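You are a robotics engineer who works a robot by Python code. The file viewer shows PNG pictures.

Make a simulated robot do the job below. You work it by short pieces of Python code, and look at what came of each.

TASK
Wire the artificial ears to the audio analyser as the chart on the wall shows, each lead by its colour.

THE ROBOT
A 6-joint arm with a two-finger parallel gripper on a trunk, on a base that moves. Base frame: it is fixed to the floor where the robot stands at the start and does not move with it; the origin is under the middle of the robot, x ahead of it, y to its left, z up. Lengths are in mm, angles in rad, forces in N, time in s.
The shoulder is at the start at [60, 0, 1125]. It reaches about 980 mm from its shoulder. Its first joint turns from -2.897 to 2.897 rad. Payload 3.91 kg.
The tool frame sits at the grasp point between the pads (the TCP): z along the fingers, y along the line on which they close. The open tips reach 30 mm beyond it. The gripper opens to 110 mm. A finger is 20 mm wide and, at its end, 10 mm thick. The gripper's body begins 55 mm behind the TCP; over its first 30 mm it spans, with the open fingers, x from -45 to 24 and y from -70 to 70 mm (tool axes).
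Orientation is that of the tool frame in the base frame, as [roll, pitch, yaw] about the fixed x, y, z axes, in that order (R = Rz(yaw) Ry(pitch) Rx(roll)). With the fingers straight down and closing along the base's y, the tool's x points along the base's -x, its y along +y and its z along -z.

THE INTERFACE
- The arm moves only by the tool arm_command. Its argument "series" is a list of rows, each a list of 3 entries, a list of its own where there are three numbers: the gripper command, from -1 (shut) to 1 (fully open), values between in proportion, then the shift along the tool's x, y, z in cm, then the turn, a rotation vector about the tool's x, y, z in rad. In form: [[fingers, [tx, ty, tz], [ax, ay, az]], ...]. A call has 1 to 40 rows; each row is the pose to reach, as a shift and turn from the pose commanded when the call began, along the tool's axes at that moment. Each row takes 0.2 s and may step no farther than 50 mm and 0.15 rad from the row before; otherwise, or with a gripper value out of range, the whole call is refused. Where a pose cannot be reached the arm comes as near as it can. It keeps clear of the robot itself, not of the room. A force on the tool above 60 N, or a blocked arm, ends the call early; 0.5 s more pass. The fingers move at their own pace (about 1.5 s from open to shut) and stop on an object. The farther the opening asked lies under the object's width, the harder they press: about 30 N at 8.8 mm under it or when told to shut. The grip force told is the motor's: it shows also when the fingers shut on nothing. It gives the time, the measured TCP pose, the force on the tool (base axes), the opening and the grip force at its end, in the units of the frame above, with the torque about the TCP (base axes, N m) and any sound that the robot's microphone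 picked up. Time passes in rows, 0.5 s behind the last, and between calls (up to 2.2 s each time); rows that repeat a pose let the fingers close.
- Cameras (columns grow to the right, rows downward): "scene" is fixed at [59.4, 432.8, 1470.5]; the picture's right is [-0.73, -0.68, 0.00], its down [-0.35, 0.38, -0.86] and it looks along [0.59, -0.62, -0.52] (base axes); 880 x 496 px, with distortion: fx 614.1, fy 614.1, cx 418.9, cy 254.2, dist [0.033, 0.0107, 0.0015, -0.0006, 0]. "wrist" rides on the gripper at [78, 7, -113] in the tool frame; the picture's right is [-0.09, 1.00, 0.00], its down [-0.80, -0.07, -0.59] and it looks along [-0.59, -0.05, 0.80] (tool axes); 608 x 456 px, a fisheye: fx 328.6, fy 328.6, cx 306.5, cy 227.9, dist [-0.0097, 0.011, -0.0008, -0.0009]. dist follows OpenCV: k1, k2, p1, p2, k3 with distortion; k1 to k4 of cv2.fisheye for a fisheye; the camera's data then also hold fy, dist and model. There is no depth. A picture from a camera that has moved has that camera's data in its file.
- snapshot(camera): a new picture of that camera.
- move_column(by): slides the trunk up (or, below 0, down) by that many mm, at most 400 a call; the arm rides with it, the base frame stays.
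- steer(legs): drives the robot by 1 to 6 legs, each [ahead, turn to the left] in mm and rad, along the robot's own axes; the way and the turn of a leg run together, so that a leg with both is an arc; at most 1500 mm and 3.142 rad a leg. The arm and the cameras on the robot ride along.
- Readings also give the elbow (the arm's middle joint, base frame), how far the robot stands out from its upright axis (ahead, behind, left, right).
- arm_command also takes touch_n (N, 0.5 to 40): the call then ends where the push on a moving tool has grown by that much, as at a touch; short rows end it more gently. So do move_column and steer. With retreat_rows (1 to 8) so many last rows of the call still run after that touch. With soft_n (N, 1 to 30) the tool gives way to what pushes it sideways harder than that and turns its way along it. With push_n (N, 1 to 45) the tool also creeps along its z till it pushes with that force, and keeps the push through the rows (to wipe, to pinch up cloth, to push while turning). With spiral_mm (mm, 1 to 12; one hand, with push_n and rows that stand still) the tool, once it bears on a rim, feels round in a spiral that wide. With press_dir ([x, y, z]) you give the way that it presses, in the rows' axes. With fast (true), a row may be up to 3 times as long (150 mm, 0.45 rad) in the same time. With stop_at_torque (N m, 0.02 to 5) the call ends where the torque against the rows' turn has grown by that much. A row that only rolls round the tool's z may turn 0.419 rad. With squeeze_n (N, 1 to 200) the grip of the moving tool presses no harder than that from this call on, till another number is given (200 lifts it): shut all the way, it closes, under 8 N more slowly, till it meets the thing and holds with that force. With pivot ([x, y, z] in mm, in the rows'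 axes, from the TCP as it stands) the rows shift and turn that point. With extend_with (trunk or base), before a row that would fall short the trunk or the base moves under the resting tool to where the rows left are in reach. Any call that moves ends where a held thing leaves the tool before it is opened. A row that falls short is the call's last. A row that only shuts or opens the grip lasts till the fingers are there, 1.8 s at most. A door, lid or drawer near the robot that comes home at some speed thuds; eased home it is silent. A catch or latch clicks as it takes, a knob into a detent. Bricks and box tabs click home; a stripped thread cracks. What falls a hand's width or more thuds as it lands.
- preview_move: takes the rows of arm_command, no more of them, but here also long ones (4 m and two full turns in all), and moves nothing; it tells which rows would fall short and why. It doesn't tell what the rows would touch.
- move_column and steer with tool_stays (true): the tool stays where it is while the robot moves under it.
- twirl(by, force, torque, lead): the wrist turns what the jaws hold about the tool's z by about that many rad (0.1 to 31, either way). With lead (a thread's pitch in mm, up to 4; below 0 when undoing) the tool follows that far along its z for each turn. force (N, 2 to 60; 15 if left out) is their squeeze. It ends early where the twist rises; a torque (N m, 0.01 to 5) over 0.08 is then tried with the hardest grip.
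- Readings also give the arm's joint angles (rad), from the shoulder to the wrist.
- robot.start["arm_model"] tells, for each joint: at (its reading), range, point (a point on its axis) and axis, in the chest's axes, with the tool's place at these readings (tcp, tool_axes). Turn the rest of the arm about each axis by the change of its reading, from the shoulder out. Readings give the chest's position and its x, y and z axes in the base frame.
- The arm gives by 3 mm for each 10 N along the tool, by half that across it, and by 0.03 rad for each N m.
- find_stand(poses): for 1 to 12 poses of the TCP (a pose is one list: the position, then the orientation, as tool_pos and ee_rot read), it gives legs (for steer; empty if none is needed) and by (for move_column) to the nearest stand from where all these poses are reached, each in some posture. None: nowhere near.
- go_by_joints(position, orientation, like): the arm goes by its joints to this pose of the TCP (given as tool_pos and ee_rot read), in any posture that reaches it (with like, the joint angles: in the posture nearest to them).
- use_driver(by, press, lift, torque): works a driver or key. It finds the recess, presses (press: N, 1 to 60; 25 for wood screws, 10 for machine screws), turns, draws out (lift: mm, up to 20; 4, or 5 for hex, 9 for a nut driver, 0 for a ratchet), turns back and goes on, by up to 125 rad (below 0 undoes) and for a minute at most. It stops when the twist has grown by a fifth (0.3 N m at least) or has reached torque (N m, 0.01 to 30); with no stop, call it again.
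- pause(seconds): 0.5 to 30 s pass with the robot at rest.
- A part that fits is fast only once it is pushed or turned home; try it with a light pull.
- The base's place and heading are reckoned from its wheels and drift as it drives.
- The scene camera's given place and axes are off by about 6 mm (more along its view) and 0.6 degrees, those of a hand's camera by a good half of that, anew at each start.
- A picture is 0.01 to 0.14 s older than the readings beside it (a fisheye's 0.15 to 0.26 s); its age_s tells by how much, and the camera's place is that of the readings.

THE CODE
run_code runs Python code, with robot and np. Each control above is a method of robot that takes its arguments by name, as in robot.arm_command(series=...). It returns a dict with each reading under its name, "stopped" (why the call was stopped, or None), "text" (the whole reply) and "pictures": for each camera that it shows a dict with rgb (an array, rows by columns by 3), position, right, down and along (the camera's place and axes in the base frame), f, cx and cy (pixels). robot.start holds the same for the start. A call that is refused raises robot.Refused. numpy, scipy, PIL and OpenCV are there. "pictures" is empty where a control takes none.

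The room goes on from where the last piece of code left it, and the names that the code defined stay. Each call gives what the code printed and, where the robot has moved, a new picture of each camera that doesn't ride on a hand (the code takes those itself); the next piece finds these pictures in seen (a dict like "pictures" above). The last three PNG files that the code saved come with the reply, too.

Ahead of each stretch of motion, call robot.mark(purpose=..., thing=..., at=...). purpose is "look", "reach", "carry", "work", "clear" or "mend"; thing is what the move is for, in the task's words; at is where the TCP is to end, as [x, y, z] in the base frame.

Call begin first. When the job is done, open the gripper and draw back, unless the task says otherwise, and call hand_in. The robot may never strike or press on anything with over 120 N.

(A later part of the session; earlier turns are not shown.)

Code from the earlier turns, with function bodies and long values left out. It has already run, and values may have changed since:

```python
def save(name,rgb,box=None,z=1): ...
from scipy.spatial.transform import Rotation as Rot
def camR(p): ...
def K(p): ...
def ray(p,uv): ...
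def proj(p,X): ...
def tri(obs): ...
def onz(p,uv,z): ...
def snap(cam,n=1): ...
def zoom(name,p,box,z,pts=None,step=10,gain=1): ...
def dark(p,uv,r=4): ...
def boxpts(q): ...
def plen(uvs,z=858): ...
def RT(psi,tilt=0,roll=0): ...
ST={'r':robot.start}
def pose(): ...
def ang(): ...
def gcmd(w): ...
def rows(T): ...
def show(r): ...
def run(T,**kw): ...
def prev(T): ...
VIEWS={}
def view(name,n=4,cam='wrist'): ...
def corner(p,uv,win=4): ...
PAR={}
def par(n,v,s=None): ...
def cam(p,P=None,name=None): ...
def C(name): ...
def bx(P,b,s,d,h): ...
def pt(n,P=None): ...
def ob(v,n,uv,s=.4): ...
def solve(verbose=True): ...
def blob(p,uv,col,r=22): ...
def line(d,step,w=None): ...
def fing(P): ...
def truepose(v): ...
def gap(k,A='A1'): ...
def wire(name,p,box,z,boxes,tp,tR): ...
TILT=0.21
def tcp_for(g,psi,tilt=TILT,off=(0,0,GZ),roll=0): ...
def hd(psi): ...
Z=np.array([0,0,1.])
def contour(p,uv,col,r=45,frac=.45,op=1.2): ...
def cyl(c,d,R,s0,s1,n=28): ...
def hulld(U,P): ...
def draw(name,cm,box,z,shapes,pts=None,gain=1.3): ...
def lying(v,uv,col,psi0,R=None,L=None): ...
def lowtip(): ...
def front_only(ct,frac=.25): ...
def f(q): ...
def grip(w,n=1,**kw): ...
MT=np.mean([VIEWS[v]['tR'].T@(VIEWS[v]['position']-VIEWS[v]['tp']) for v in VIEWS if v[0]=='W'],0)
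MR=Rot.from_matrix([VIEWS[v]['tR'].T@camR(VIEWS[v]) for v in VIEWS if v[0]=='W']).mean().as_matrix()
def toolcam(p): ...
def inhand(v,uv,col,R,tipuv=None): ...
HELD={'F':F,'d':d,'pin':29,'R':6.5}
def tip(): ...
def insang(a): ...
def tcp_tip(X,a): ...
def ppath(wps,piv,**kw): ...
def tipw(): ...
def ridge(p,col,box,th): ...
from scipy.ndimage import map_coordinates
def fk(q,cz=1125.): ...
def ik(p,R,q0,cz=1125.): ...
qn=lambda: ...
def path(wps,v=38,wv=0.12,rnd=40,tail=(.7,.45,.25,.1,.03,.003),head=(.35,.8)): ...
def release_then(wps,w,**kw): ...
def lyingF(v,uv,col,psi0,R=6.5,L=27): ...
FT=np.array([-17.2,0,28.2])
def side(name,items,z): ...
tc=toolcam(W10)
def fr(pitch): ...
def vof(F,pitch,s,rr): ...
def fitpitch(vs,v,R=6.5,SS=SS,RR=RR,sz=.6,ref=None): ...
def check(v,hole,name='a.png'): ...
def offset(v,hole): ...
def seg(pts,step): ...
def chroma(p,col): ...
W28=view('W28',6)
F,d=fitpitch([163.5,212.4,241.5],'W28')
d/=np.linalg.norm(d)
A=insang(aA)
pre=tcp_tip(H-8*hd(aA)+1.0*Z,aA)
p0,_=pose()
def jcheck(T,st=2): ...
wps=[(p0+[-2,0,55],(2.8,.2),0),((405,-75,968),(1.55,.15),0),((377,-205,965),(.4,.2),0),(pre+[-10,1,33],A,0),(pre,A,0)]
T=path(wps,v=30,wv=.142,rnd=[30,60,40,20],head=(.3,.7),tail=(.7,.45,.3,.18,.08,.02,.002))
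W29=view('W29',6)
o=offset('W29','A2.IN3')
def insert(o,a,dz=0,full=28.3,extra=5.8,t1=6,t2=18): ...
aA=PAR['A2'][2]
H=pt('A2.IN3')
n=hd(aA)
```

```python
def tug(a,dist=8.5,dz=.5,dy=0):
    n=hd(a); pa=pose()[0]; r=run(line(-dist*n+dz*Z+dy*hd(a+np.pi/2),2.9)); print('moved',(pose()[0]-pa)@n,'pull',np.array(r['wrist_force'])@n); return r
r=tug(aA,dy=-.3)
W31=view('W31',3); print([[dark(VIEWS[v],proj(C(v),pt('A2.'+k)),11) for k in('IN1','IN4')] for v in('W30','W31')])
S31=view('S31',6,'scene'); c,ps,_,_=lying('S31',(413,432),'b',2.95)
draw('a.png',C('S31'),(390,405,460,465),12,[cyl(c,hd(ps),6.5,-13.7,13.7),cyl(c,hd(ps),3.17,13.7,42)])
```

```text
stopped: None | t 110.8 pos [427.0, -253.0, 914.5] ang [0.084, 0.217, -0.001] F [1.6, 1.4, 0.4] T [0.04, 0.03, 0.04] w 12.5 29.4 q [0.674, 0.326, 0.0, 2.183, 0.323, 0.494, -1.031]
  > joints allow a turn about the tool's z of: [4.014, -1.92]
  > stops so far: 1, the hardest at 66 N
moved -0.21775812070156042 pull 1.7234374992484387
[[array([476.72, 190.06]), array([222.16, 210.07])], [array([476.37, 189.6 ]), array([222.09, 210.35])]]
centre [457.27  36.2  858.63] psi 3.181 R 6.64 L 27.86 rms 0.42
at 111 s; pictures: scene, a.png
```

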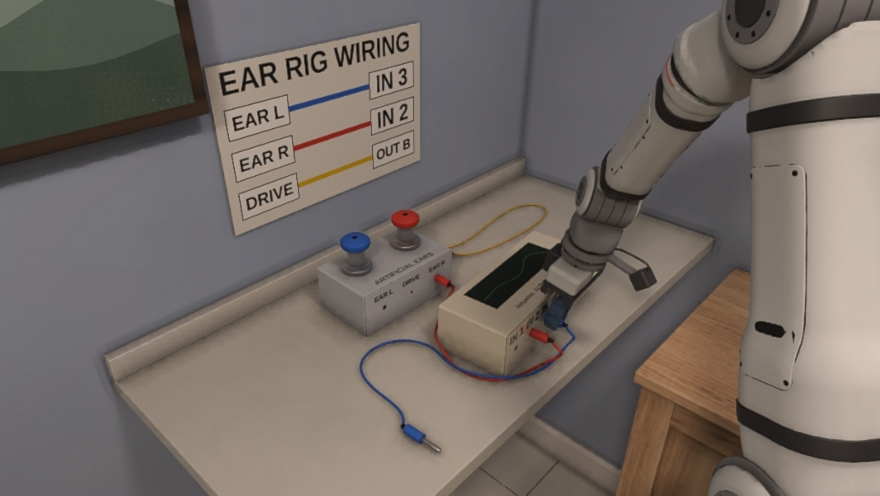

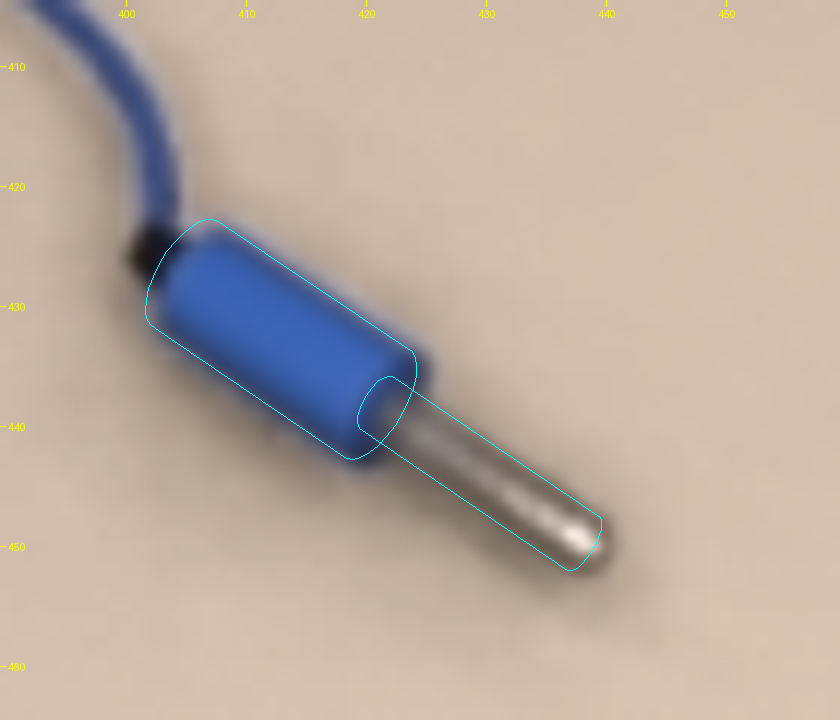

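```python
ps=3.18; psi=2.985; cb=np.r_[c[:2],PAR['zt'][0]+6.5]-2.3*hd(ps); tgt=cb+17*hd(psi)-RT(psi,TILT)@FT
print(tgt,ik(tgt,RT(psi,TILT),[-.06,.45,2.1,.05,.8,-2.98],1025.5))
p0,_=pose(); a0=ang()
wps=[(p0+[-12,0,68],(a0[0]+.08,.21),26),((435,-115,985),(1.45,.15),28),((462,28,958),(2.8,TILT),32),(tgt+28*Z,(psi,TILT),32)]
robot.mark(purpose='reach',thing='blue lead, second plug',at=tgt.round(1).tolist())
r=release_then(wps,26,v=36,wv=.142,rnd=[30,80,30],head=(.25,.6),tail=(.7,.45,.25,.08,.005))
W32=view('W32')
Fw,ps=lyingF('W32',proj(C('W32'),c)+[0,3],'b',3.15)
draw('a.png',C('W32'),(220,60,400,240),7,[cyl(Fw,hd(ps),6.5,-27.5,0),cyl(Fw,hd(ps),3.17,0,28)])
```

```text
[465.19  35.39 882.48] (array([-0.06,  0.46,  2.09,  0.06,  0.8 , -2.97]), np.float64(3.037798167158925e-13))
28 rows
stopped: None | t 117.3 pos [464.5, 34.4, 911.3] ang [2.983, 0.208, -0.001] F [0.0, 0.3, 0.2] T [-0.01, 0.0, -0.04] w 31.6 0.1 q [-0.061, 0.394, 0.0, 2.082, 0.059, 0.867, -2.965]
  > joints allow a turn about the tool's z of: [5.934, 0.0]
  > stops so far: 1, the hardest at 66 N
front [441.36  35.41] psi 3.175 R 6.96 rms 0.18
at 117 s; pictures: scene, a.png
```

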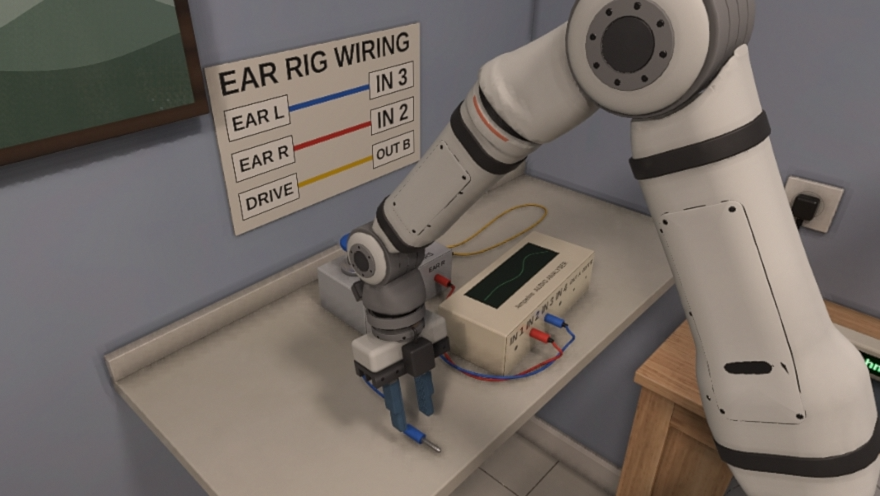

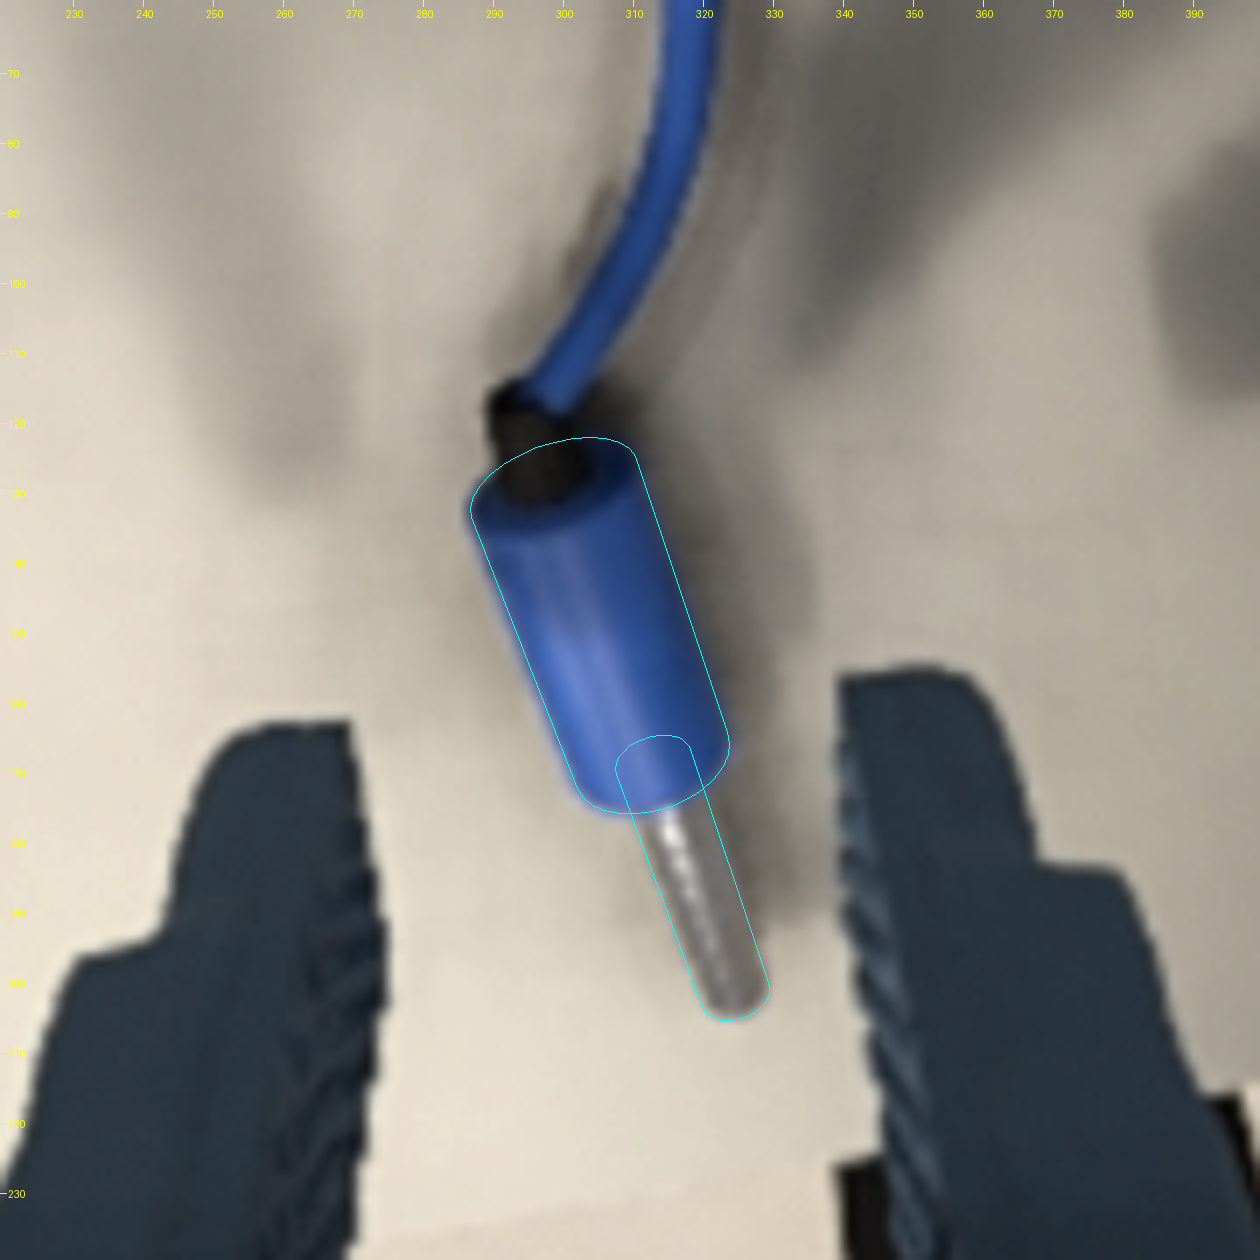

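```python
psi=3.0; tgt=Fw-17*hd(ps)+15.5*hd(psi)-RT(psi,TILT)@FT; print(tgt)
r=run(path([(tgt+14*Z,(psi,TILT),29),(tgt,(psi,TILT),25)],v=5,wv=.03,rnd=8,tail=(.6,.3,.1),head=(.6,)),touch_n=3)
print(lowtip())
if abs(pose()[0][2]-tgt[2])<2.5:
    r=grip(0,2)
W33=view('W33',6)
side('a.png',[(W28,(280,135,335,255)),(W33,(280,135,335,255))],10)
```

```text
[465.48  34.97 882.48]
stopped: None | t 119.5 pos [465.1, 35.2, 881.5] ang [2.999, 0.21, -0.001] F [0.1, 0.5, 0.2] T [0.01, -0.01, -0.03] w 25.3 0.1 q [-0.065, 0.454, 0.0, 2.093, 0.059, 0.801, -2.979]
  > joints allow a turn about the tool's z of: [5.934, 0.0]
  > stops so far: 1, the hardest at 66 N
850.0671463488854
stopped: None | t 120.3 pos [465.1, 35.2, 881.3] ang [2.999, 0.21, -0.001] F [-0.4, -0.5, -0.1] T [0.0, 0.0, 0.02] w 12.3 30.2 q [-0.066, 0.456, 0.0, 2.093, 0.059, 0.801, -2.979]
  > mean force: [-0.33, -0.21, 0.48]
  > joints allow a turn about the tool's z of: [5.934, 0.0]
  > stops so far: 1, the hardest at 66 N
at 120 s; pictures: scene, t.png, a.png
```

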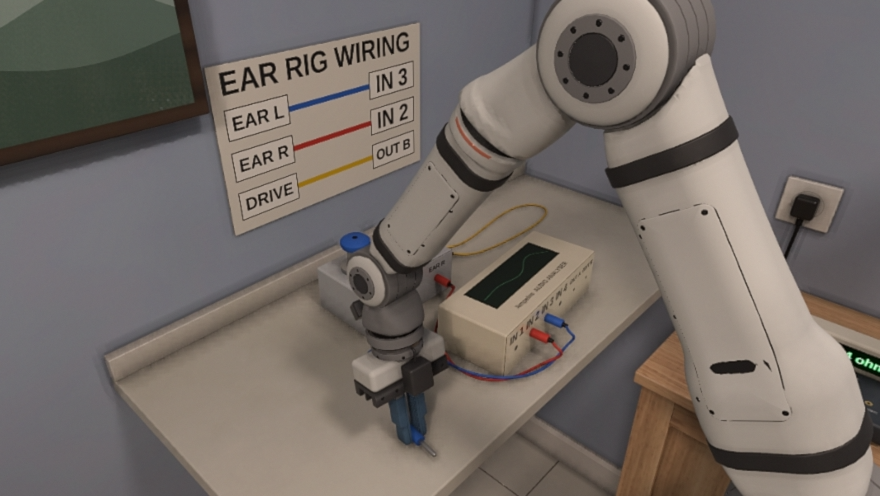

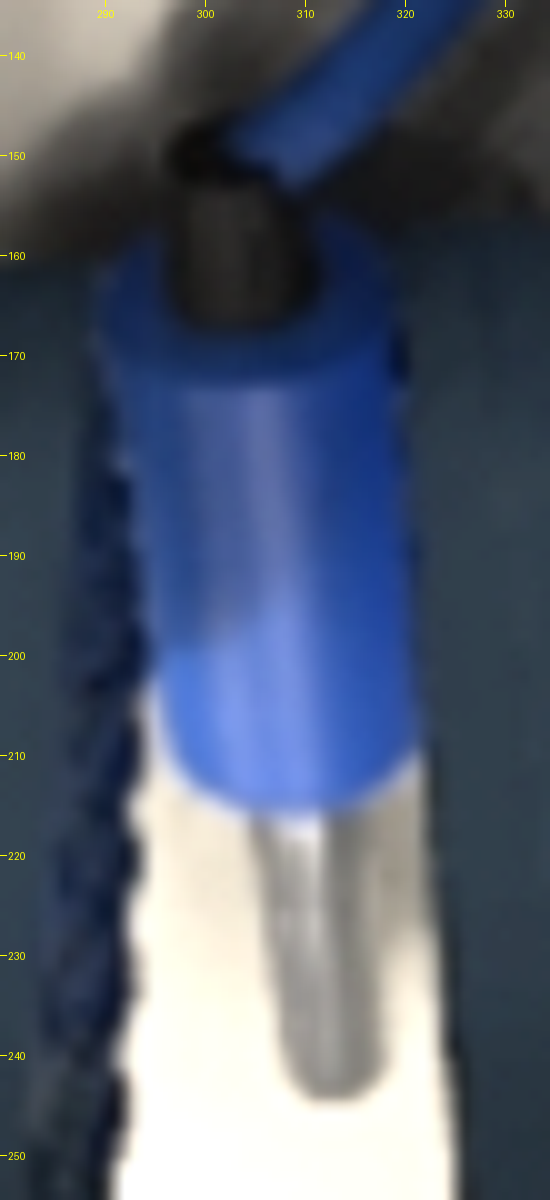

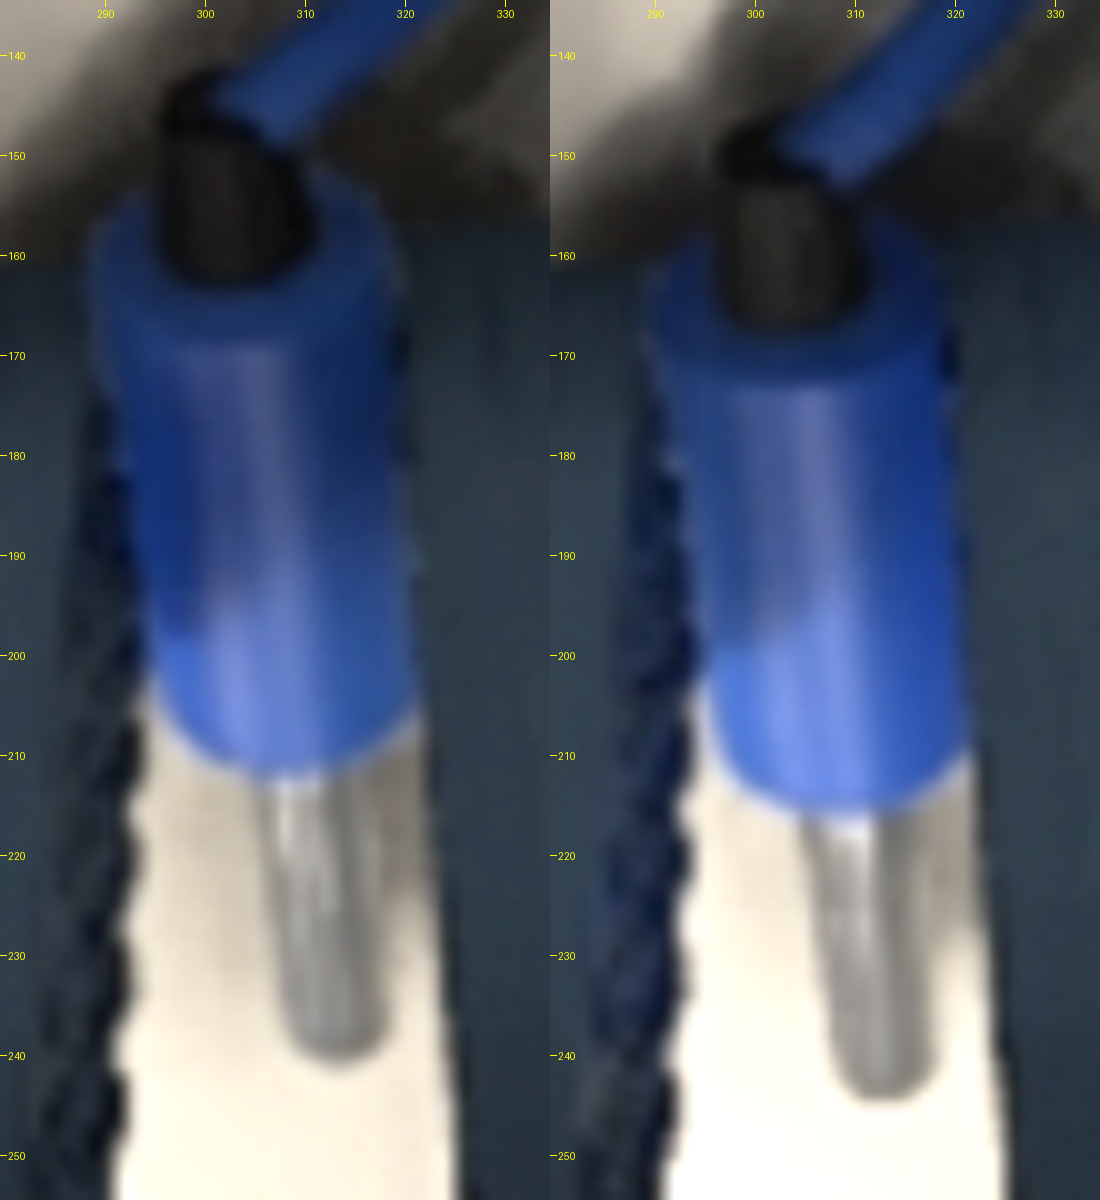

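```python
F,d=fitpitch([167.8,215.8,245.0],'W33'); print(proj(tc,F+28*d))
HELD.update(F=F,d=d); aE=PAR['E0'][2]; A=insang(aE); H=pt('E0.EL'); pre=tcp_tip(H-7*hd(aE)+.5*Z,aE); print(A,H,pre)
p0,_=pose()
wps=[(p0+[2,0,55],(2.9,.21),0),((530,5,960),(1.45,.2),0),(pre+[-14,32,16],(.12,A[1]),0),(pre,A,0)]
T=path(wps,v=30,wv=.142,rnd=[30,80,25],head=(.3,.7),tail=(.7,.45,.3,.18,.08,.02,.002)); prev(T)
robot.mark(purpose='carry',thing='blue lead, second plug, to EAR L',at=pre.round(1).tolist())
r=run(T); print(tipw()-H)
W34=view('W34',6); S34=view('S34',6,'scene'); check('W34','E0.EL')
```

```text
[-15.531, 26.539, 0.221] [ 0.21 -0.41  0.17  0.15] [0.479, 0.686, 0.007]
[312.8  240.34]
(np.float64(-0.03088866452438161), np.float64(0.2210898637178634)) [649.03 -98.17 889.57] [592.07 -96.81 912.56]
29 rows: every row is in reach
stopped: None | t 126.2 pos [593.0, -95.8, 912.8] ang [-0.028, 0.221, -0.001] F [0.4, 0.6, -0.3] T [-0.03, 0.0, 0.0] w 12.3 29.8 q [0.194, 0.485, 0.0, 1.918, 0.072, 0.522, -0.225]
  > joints allow a turn about the tool's z of: [3.142, -2.793]
  > stops so far: 1, the hardest at 66 N
[-6.07  1.37  0.74]
at 126 s; pictures: scene, a.png, b.png
```

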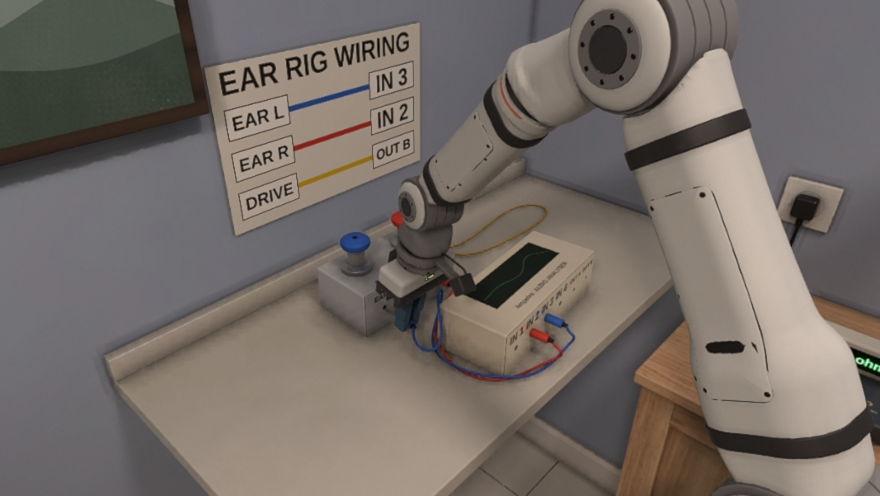

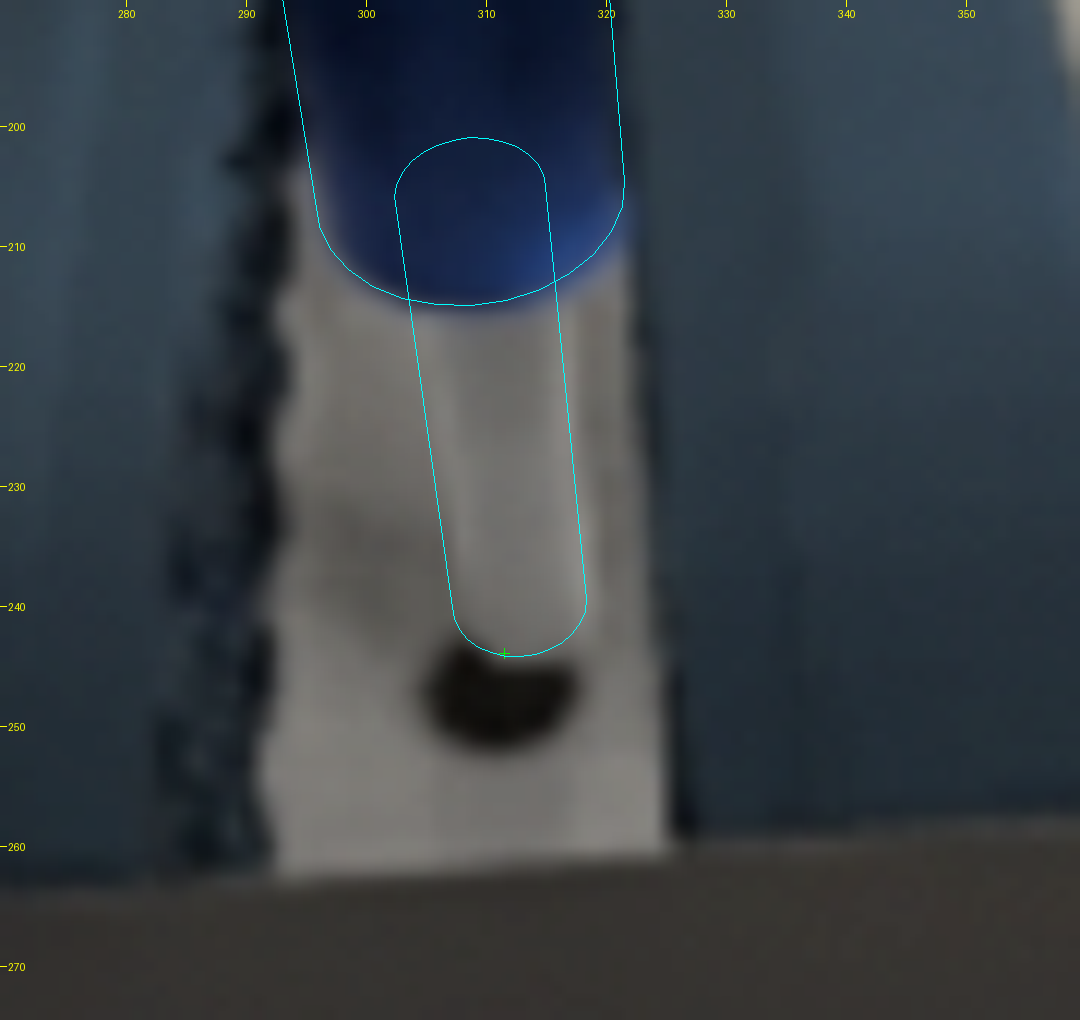

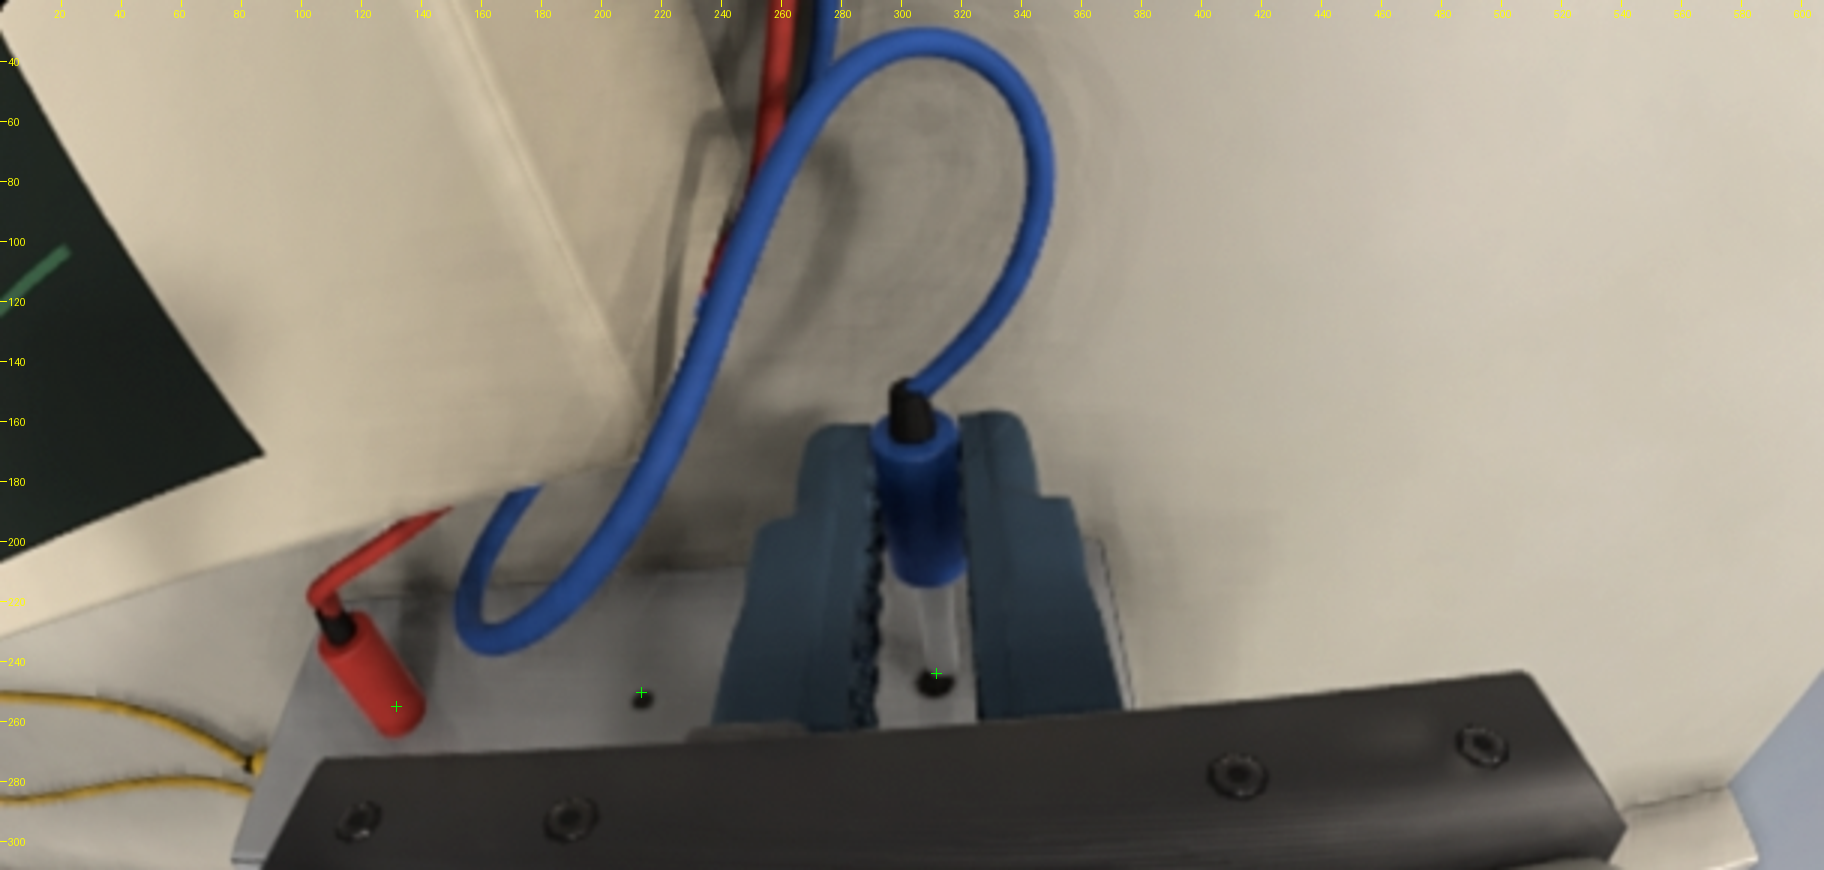

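```python
zoom('a.png',S34,(385,265,485,385),10,gain=1.7)
mb=chroma(S34,'b')
for uv in [(330,120),(347,80),(330,45),(305,33),(275,50),(252,90),(235,140),(210,195),(185,225),(163,234),(154,220),(165,195)]:
    zs=np.arange(853,960,.5); X=np.array([onz(C('W34'),uv,z) for z in zs]); U=proj(C('S'),X); val=map_coordinates(mb,[U[:,1],U[:,0]],order=1)
    pk=[i for i in range(1,len(zs)-1) if val[i]>val[i-1] and val[i]>=val[i+1] and val[i]>25]
    print(uv,[(X[i].round().tolist(),int(val[i])) for i in pk])
```

```text
(330, 120) [([570.0, -82.0, 886.0], 36)]
(347, 80) [([554.0, -74.0, 882.0], 33), ([520.0, -81.0, 956.0], 40)]
(330, 45) [([540.0, -79.0, 877.0], 35), ([531.0, -81.0, 904.0], 30), ([518.0, -83.0, 943.0], 35)]
(305, 33) [([533.0, -88.0, 880.0], 45), ([520.0, -88.0, 925.0], 33)]
(275, 50) [([545.0, -103.0, 860.0], 44), ([543.0, -102.0, 865.0], 41), ([542.0, -102.0, 867.0], 41), ([528.0, -97.0, 911.0], 32)]
(252, 90) [([563.0, -117.0, 860.0], 30), ([537.0, -105.0, 918.0], 34)]
(235, 140) [([546.0, -110.0, 930.0], 31)]
(210, 195) [([552.0, -117.0, 945.0], 37), ([541.0, -111.0, 957.0], 35)]
(185, 225) [([554.0, -123.0, 954.0], 41)]
(163, 234) []
(154, 220) [([594.0, -167.0, 910.0], 38), ([579.0, -155.0, 925.0], 42)]
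(165, 195) [([597.0, -168.0, 890.0], 39), ([576.0, -151.0, 915.0], 33)]
at 126 s; pictures: a.png
```

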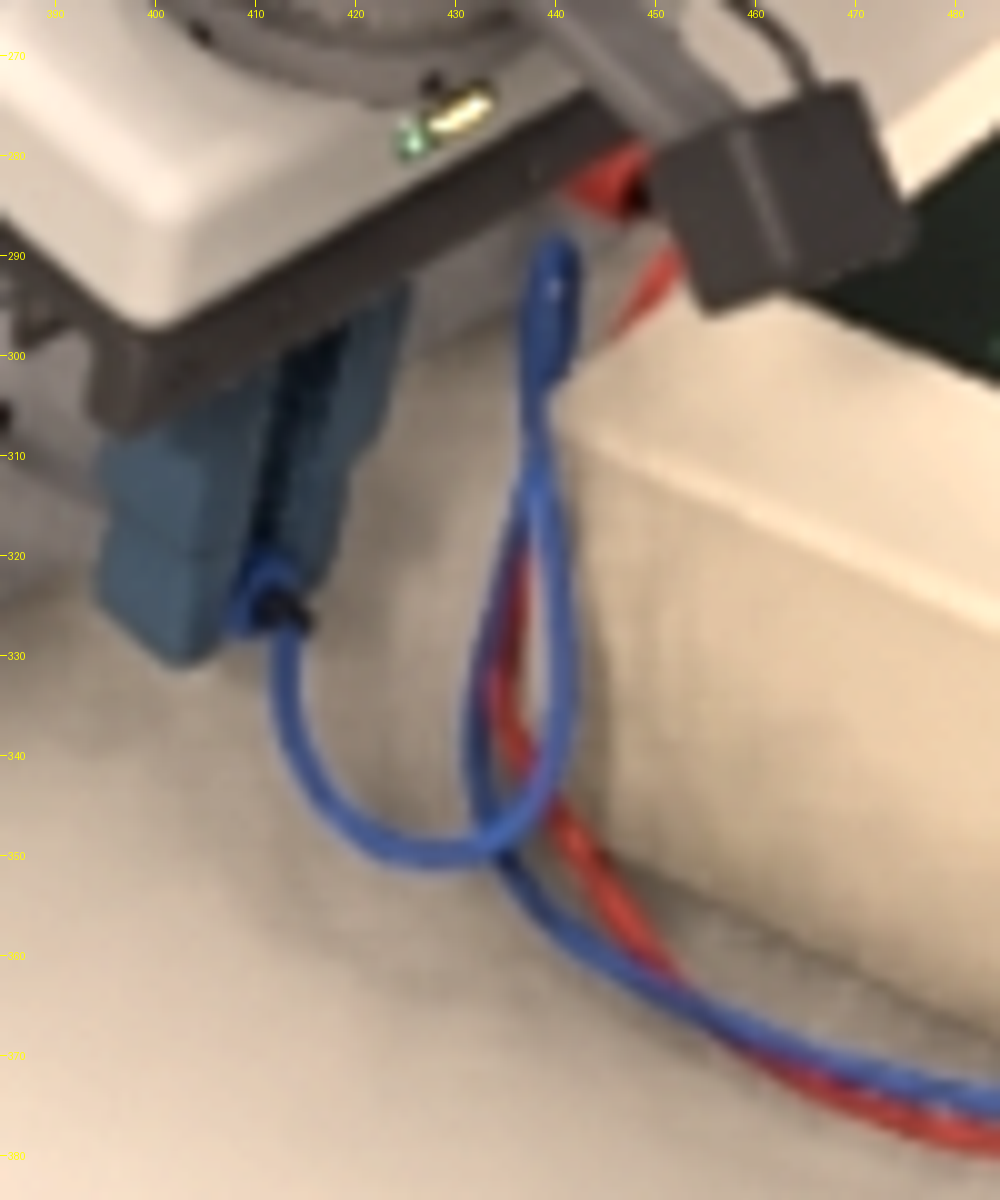

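```python
p=W34;print(p['tR'].T@(p['position']-p['tp'])-MT, Rot.from_matrix(p['tR'].T@camR(p)@MR.T).as_rotvec()*1000)
ob('W34','E0.DR',dark(W34,(213.5,252.5),7),.25); ob('W34','E0.EL',(311.1,247.0),.35)
ob('W34','A2.sbl',corner(W34,(87,171),6),.5)
par('v_W34',np.zeros(6),[.8]*3+[.002]*3); solve(False); print(PAR['v_W34'][:3],PAR['v_W34'][3:]*1000,PAR['E0'].tolist(),PAR['hh'],PAR['zt'])
o=offset('W34','E0.EL'); print(o, 'by readings',pt('E0.EL')-tipw())
```

```text
[-1.22 -0.54 -0.34] [-1.87 -1.57 -1.6 ]
cost 41.12793262959103 n 109
[-2.26  0.08  0.17] [-0.07  1.17  0.73] [650.2998513135287, -61.08436593981048, -0.03178262142867672] [37.81] [852.16]
[ 7.26 -1.54 -1.16] by readings [ 6.15 -1.66 -0.33]
at 126 s; pictures: none, as the robot has not moved
```

```python
aE=PAR['E0'][2]; H=pt('E0.EL'); n=hd(aE)
robot.mark(purpose='work',thing='blue plug into EAR L',at=tcp_tip(H+29*n,aE).round(1).tolist())
r=insert(o,aE,dz=.5,full=28.2,extra=5.8,t2=17)
W35=view('W35',4); check('W35','E0.EL')
```

```text
stopped: None | t 128.5 pos [606.8, -99.1, 913.3] ang [-0.028, 0.221, -0.001] F [0.0, 0.3, 0.6] T [0.0, -0.06, 0.0] w 12.3 29.7 q [0.19, 0.51, 0.0, 1.873, 0.068, 0.543, -0.22]
  > joints allow a turn about the tool's z of: [3.142, -2.793]
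  > stops so far: 1, the hardest at 66 N
depth 6.637783970881134
stopped: stopped in row 20: the force on the tool changed by as much as was asked; the commanded pose now lies on the row's line, as far along as the tool got | t 133.5 pos [628.5, -98.9, 913.6] ang [-0.028, 0.214, -0.001] F [-5.7, 0.2, 2.8] T [-0.02, 0.1, -0.02] w 12.3 30.1 q [0.183, 0.552, 0.0, 1.792, 0.056, 0.586, -0.197]
  > joints allow a turn about the tool's z of: [3.142, -2.793]
  > heard: snap
  > stops so far: 1, the hardest at 66 N
  > stopped in row 20: the force on the tool changed by as much as was asked; the commanded pose now lies on the row's line, as far along as the tool got
depth 28.32046947423541
at 133 s; pictures: scene, a.png, b.png
```

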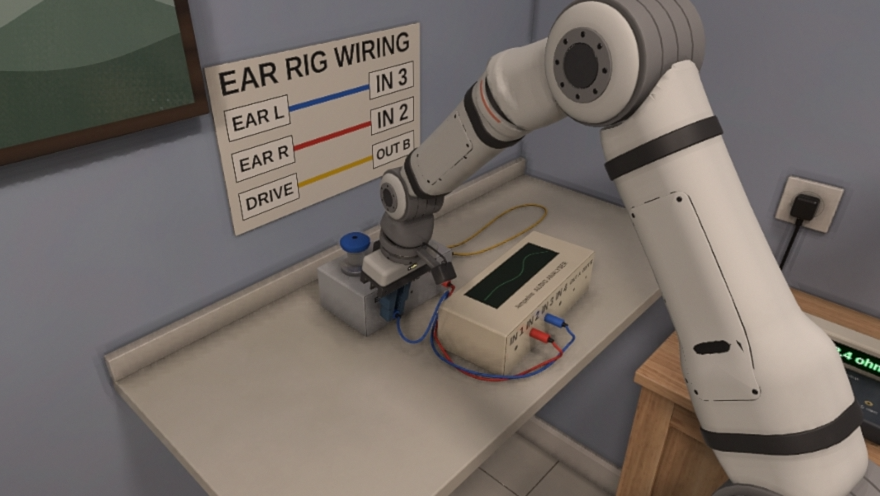

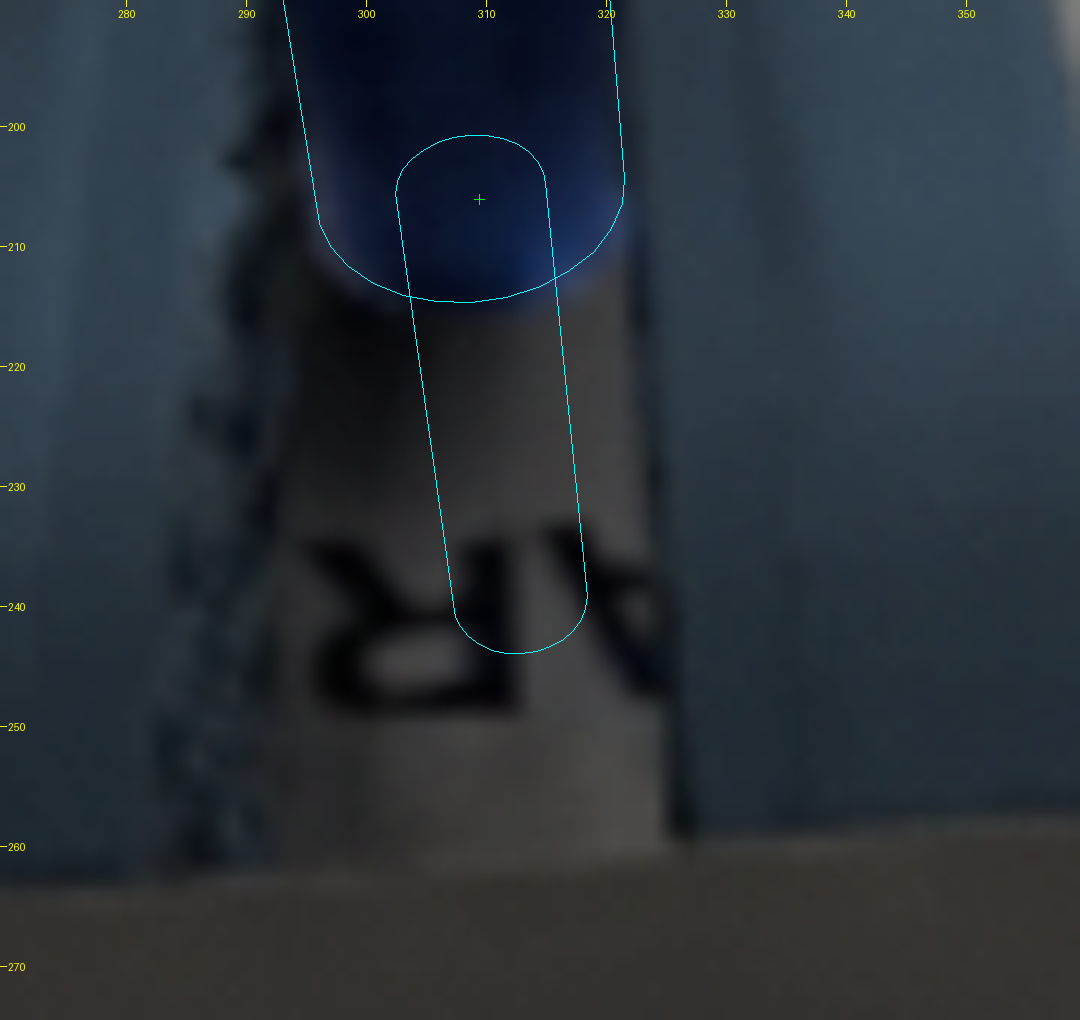

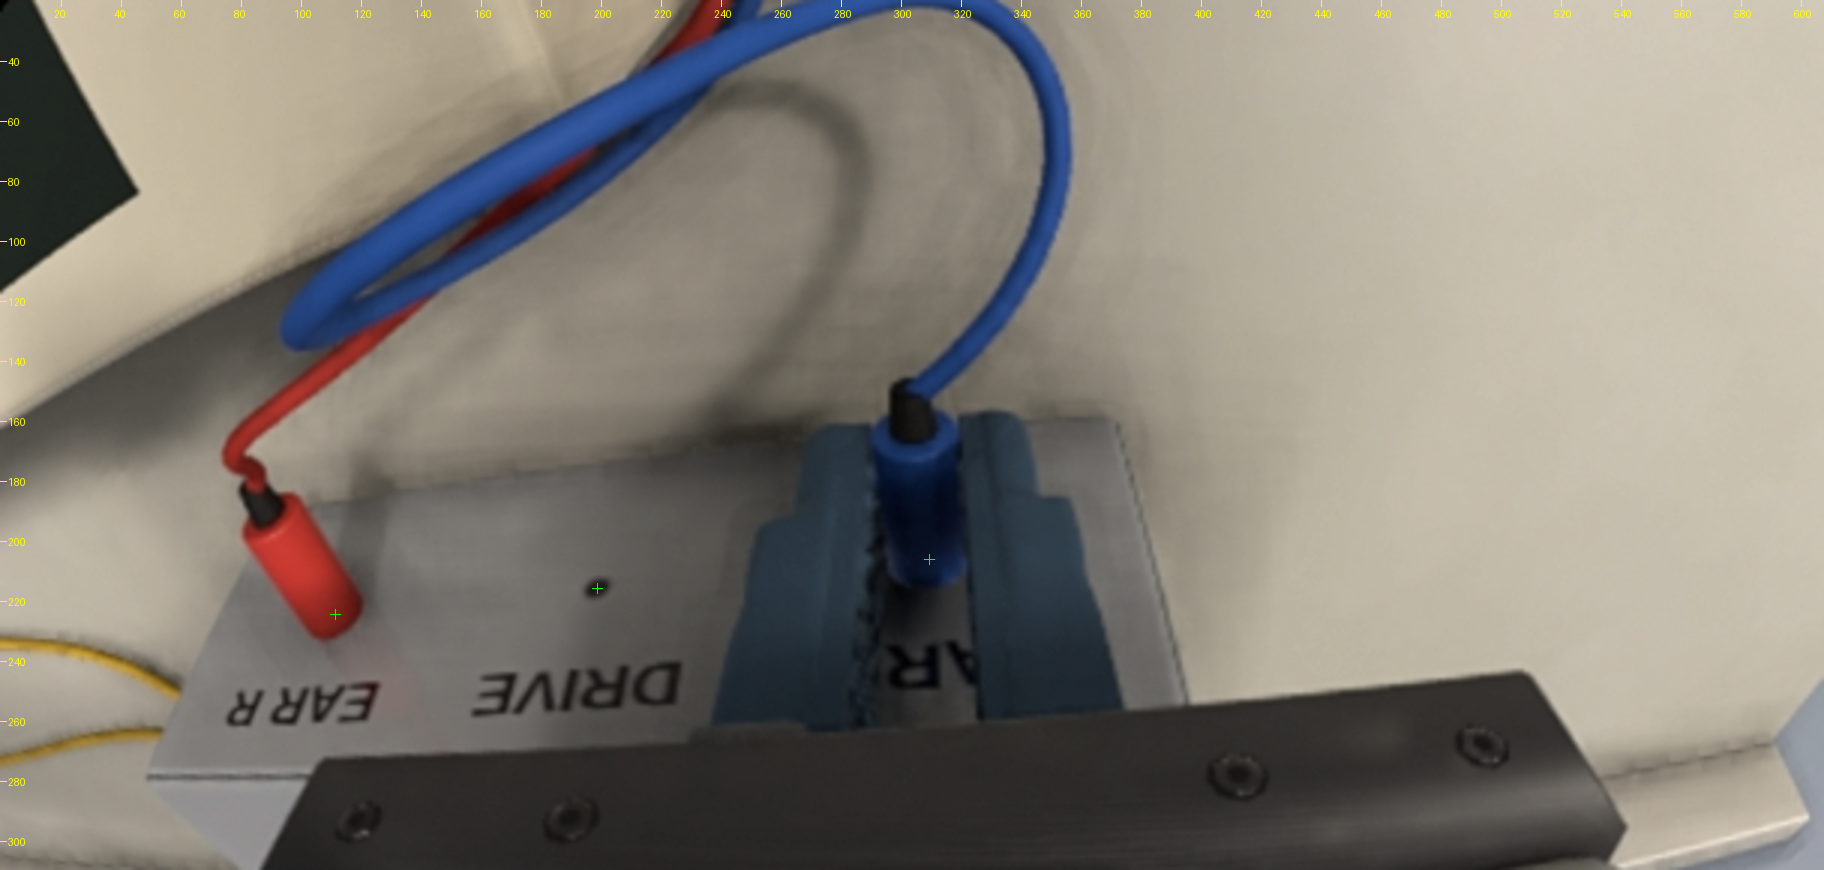

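```python
r=tug(aE,dist=4.8,dz=.6)
W36=view('W36',3); print([dark(VIEWS[v],proj(C(v),pt('E0.DR')),8) for v in('W35','W36')])
def graspat(Fw,psi,t,Fx=-16.5,low=850.8):
    R=RT(psi,t); z=low+30*np.cos(t)+10*np.sin(t); Fz=(Fw[2]-z-R[2,0]*Fx)/R[2,2]; return Fw-R@np.array([Fx,0,Fz])
psi=1.51; ty=.12; Fy=np.r_[pt('y1')[:2],PAR['zt'][0]+5.5]+14*hd(psi); tgt=graspat(Fy,psi,ty); print(tgt)
p0,_=pose(); a0=ang()
wps=[(p0+[-13,0,80],(a0[0]+.03,.2),25),((628,-255,1020),(.75,.16),26),((706,-326,975),(1.45,ty),28),(tgt+28*Z,(psi,ty),28)]
ST['w']=25; T=path(wps,v=34,wv=.14,rnd=[35,60,35],head=(.25,.6),tail=(.7,.45,.25,.08,.005)); ST['w']=0; prev(T); jcheck(T,3)
for t in(.05,.08,.12): print(t,ik(graspat(np.r_[pt('y2')[:2],857.5]+14*hd(psi),psi,t),RT(psi,t),[.45,1.3,.4,.05,1.4,-2],1025.5))
```

```text
stopped: None | t 134.1 pos [628.2, -98.9, 913.2] ang [-0.031, 0.222, -0.003] F [7.1, -0.5, -0.1] T [-0.03, 0.03, 0.01] w 12.3 30.4 q [0.183, 0.545, 0.0, 1.806, 0.058, 0.569, -0.199]
  > joints allow a turn about the tool's z of: [3.142, -2.793]
  > stops so far: 1, the hardest at 66 N
moved -0.2998484925004529 pull 7.112302957966331
[array([198.69, 215.63]), array([198.68, 215.78])]
[ 711.99 -324.45  881.78]
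19 rows: every row is in reach
[626.87 -98.9  921.37  -0.03   0.22] [ 0.18  0.54  1.79  0.06  0.59 -0.2 ] 0.0
[ 617.16 -121.52  996.41    0.11    0.19] [ 0.24  0.44  1.72  0.09  0.8  -0.4 ] 0.0
[ 624.07 -206.36 1011.6     0.52    0.17] [ 0.4   0.53  1.53  0.16  0.99 -1.  ] 0.0
[ 648.02 -272.13 1008.19    0.92    0.15] [ 0.48  0.69  1.25  0.16  1.18 -1.46] 0.0
[ 692.99 -314.12  982.19    1.33    0.13] [ 0.5   0.93  0.87  0.12  1.38 -1.86] 0.0
[ 710.97 -324.71  920.83    1.5     0.12] [ 0.49  1.07  0.75  0.11  1.36 -2.02] 0.0
[ 711.99 -324.45  909.78    1.51    0.12] [ 0.49  1.09  0.76  0.11  1.35 -2.03] 0.0
[ 711.99 -324.45  909.78    1.51    0.12] [ 0.49  1.09  0.76  0.11  1.35 -2.03] 0.0
0.05 (array([ 0.45,  1.31,  0.37,  0.05,  1.48, -1.97]), np.float64(2.2737367544323206e-13))
0.08 (array([ 0.46,  1.37,  0.25,  0.07,  1.55, -1.97]), np.float64(4.885912319203701e-13))
0.12 (array([ 0.47,  1.4 ,  0.2 ,  0.11,  1.59, -1.98]), np.float64(1.985942029318153))
at 134 s; pictures: scene
```

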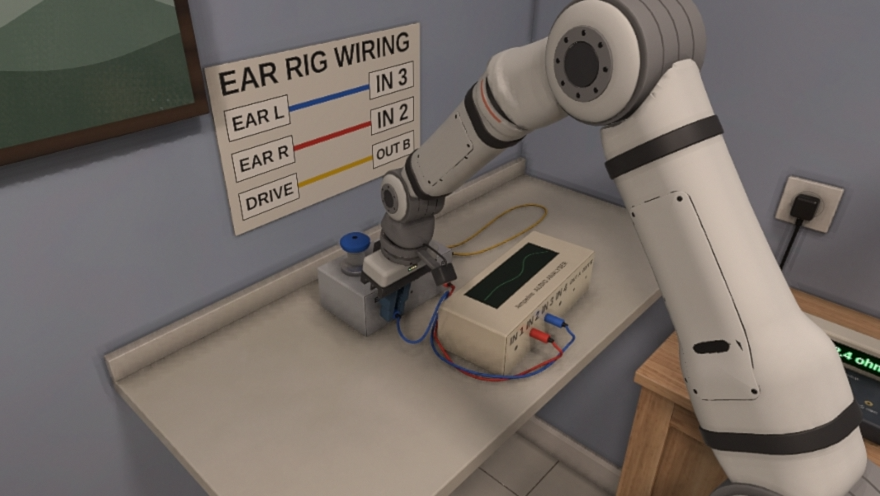

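```python
rr=dict(ST['r']); rr['tool_pos']=(pose()[0]-2.7*hd(aE)).tolist(); ST['r']=rr
robot.mark(purpose='reach',thing='yellow lead, first plug',at=tgt.round(1).tolist())
r=release_then(wps,25,v=34,wv=.14,rnd=[35,60,35],head=(.25,.6),tail=(.7,.45,.25,.08,.005))
W37=view('W37',6); S37=view('S37',6,'scene')
Fw,ps=lyingF('W37',proj(C('W37'),pt('y1'))+[0,3],'y',1.51,R=5.5,L=28)
draw('a.png',C('W37'),(200,60,400,240),7,[cyl(Fw,hd(ps),5.5,-28,0),cyl(Fw,hd(ps),1.75,0,15)])
```

```text
20 rows
stopped: None | t 139.5 pos [711.9, -324.1, 908.7] ang [1.51, 0.124, 0.004] F [0.1, -0.3, -0.1] T [-0.01, -0.02, 0.03] w 27.8 0.0 q [0.492, 1.089, 0.0, 0.756, 0.113, 1.353, -2.032]
  > joints allow a turn about the tool's z of: [4.887, -0.873]
  > stops so far: 1, the hardest at 66 N
front [ 712.81 -306.83] psi 1.508 R 6.01 rms 0.2
at 140 s; pictures: scene, a.png
```

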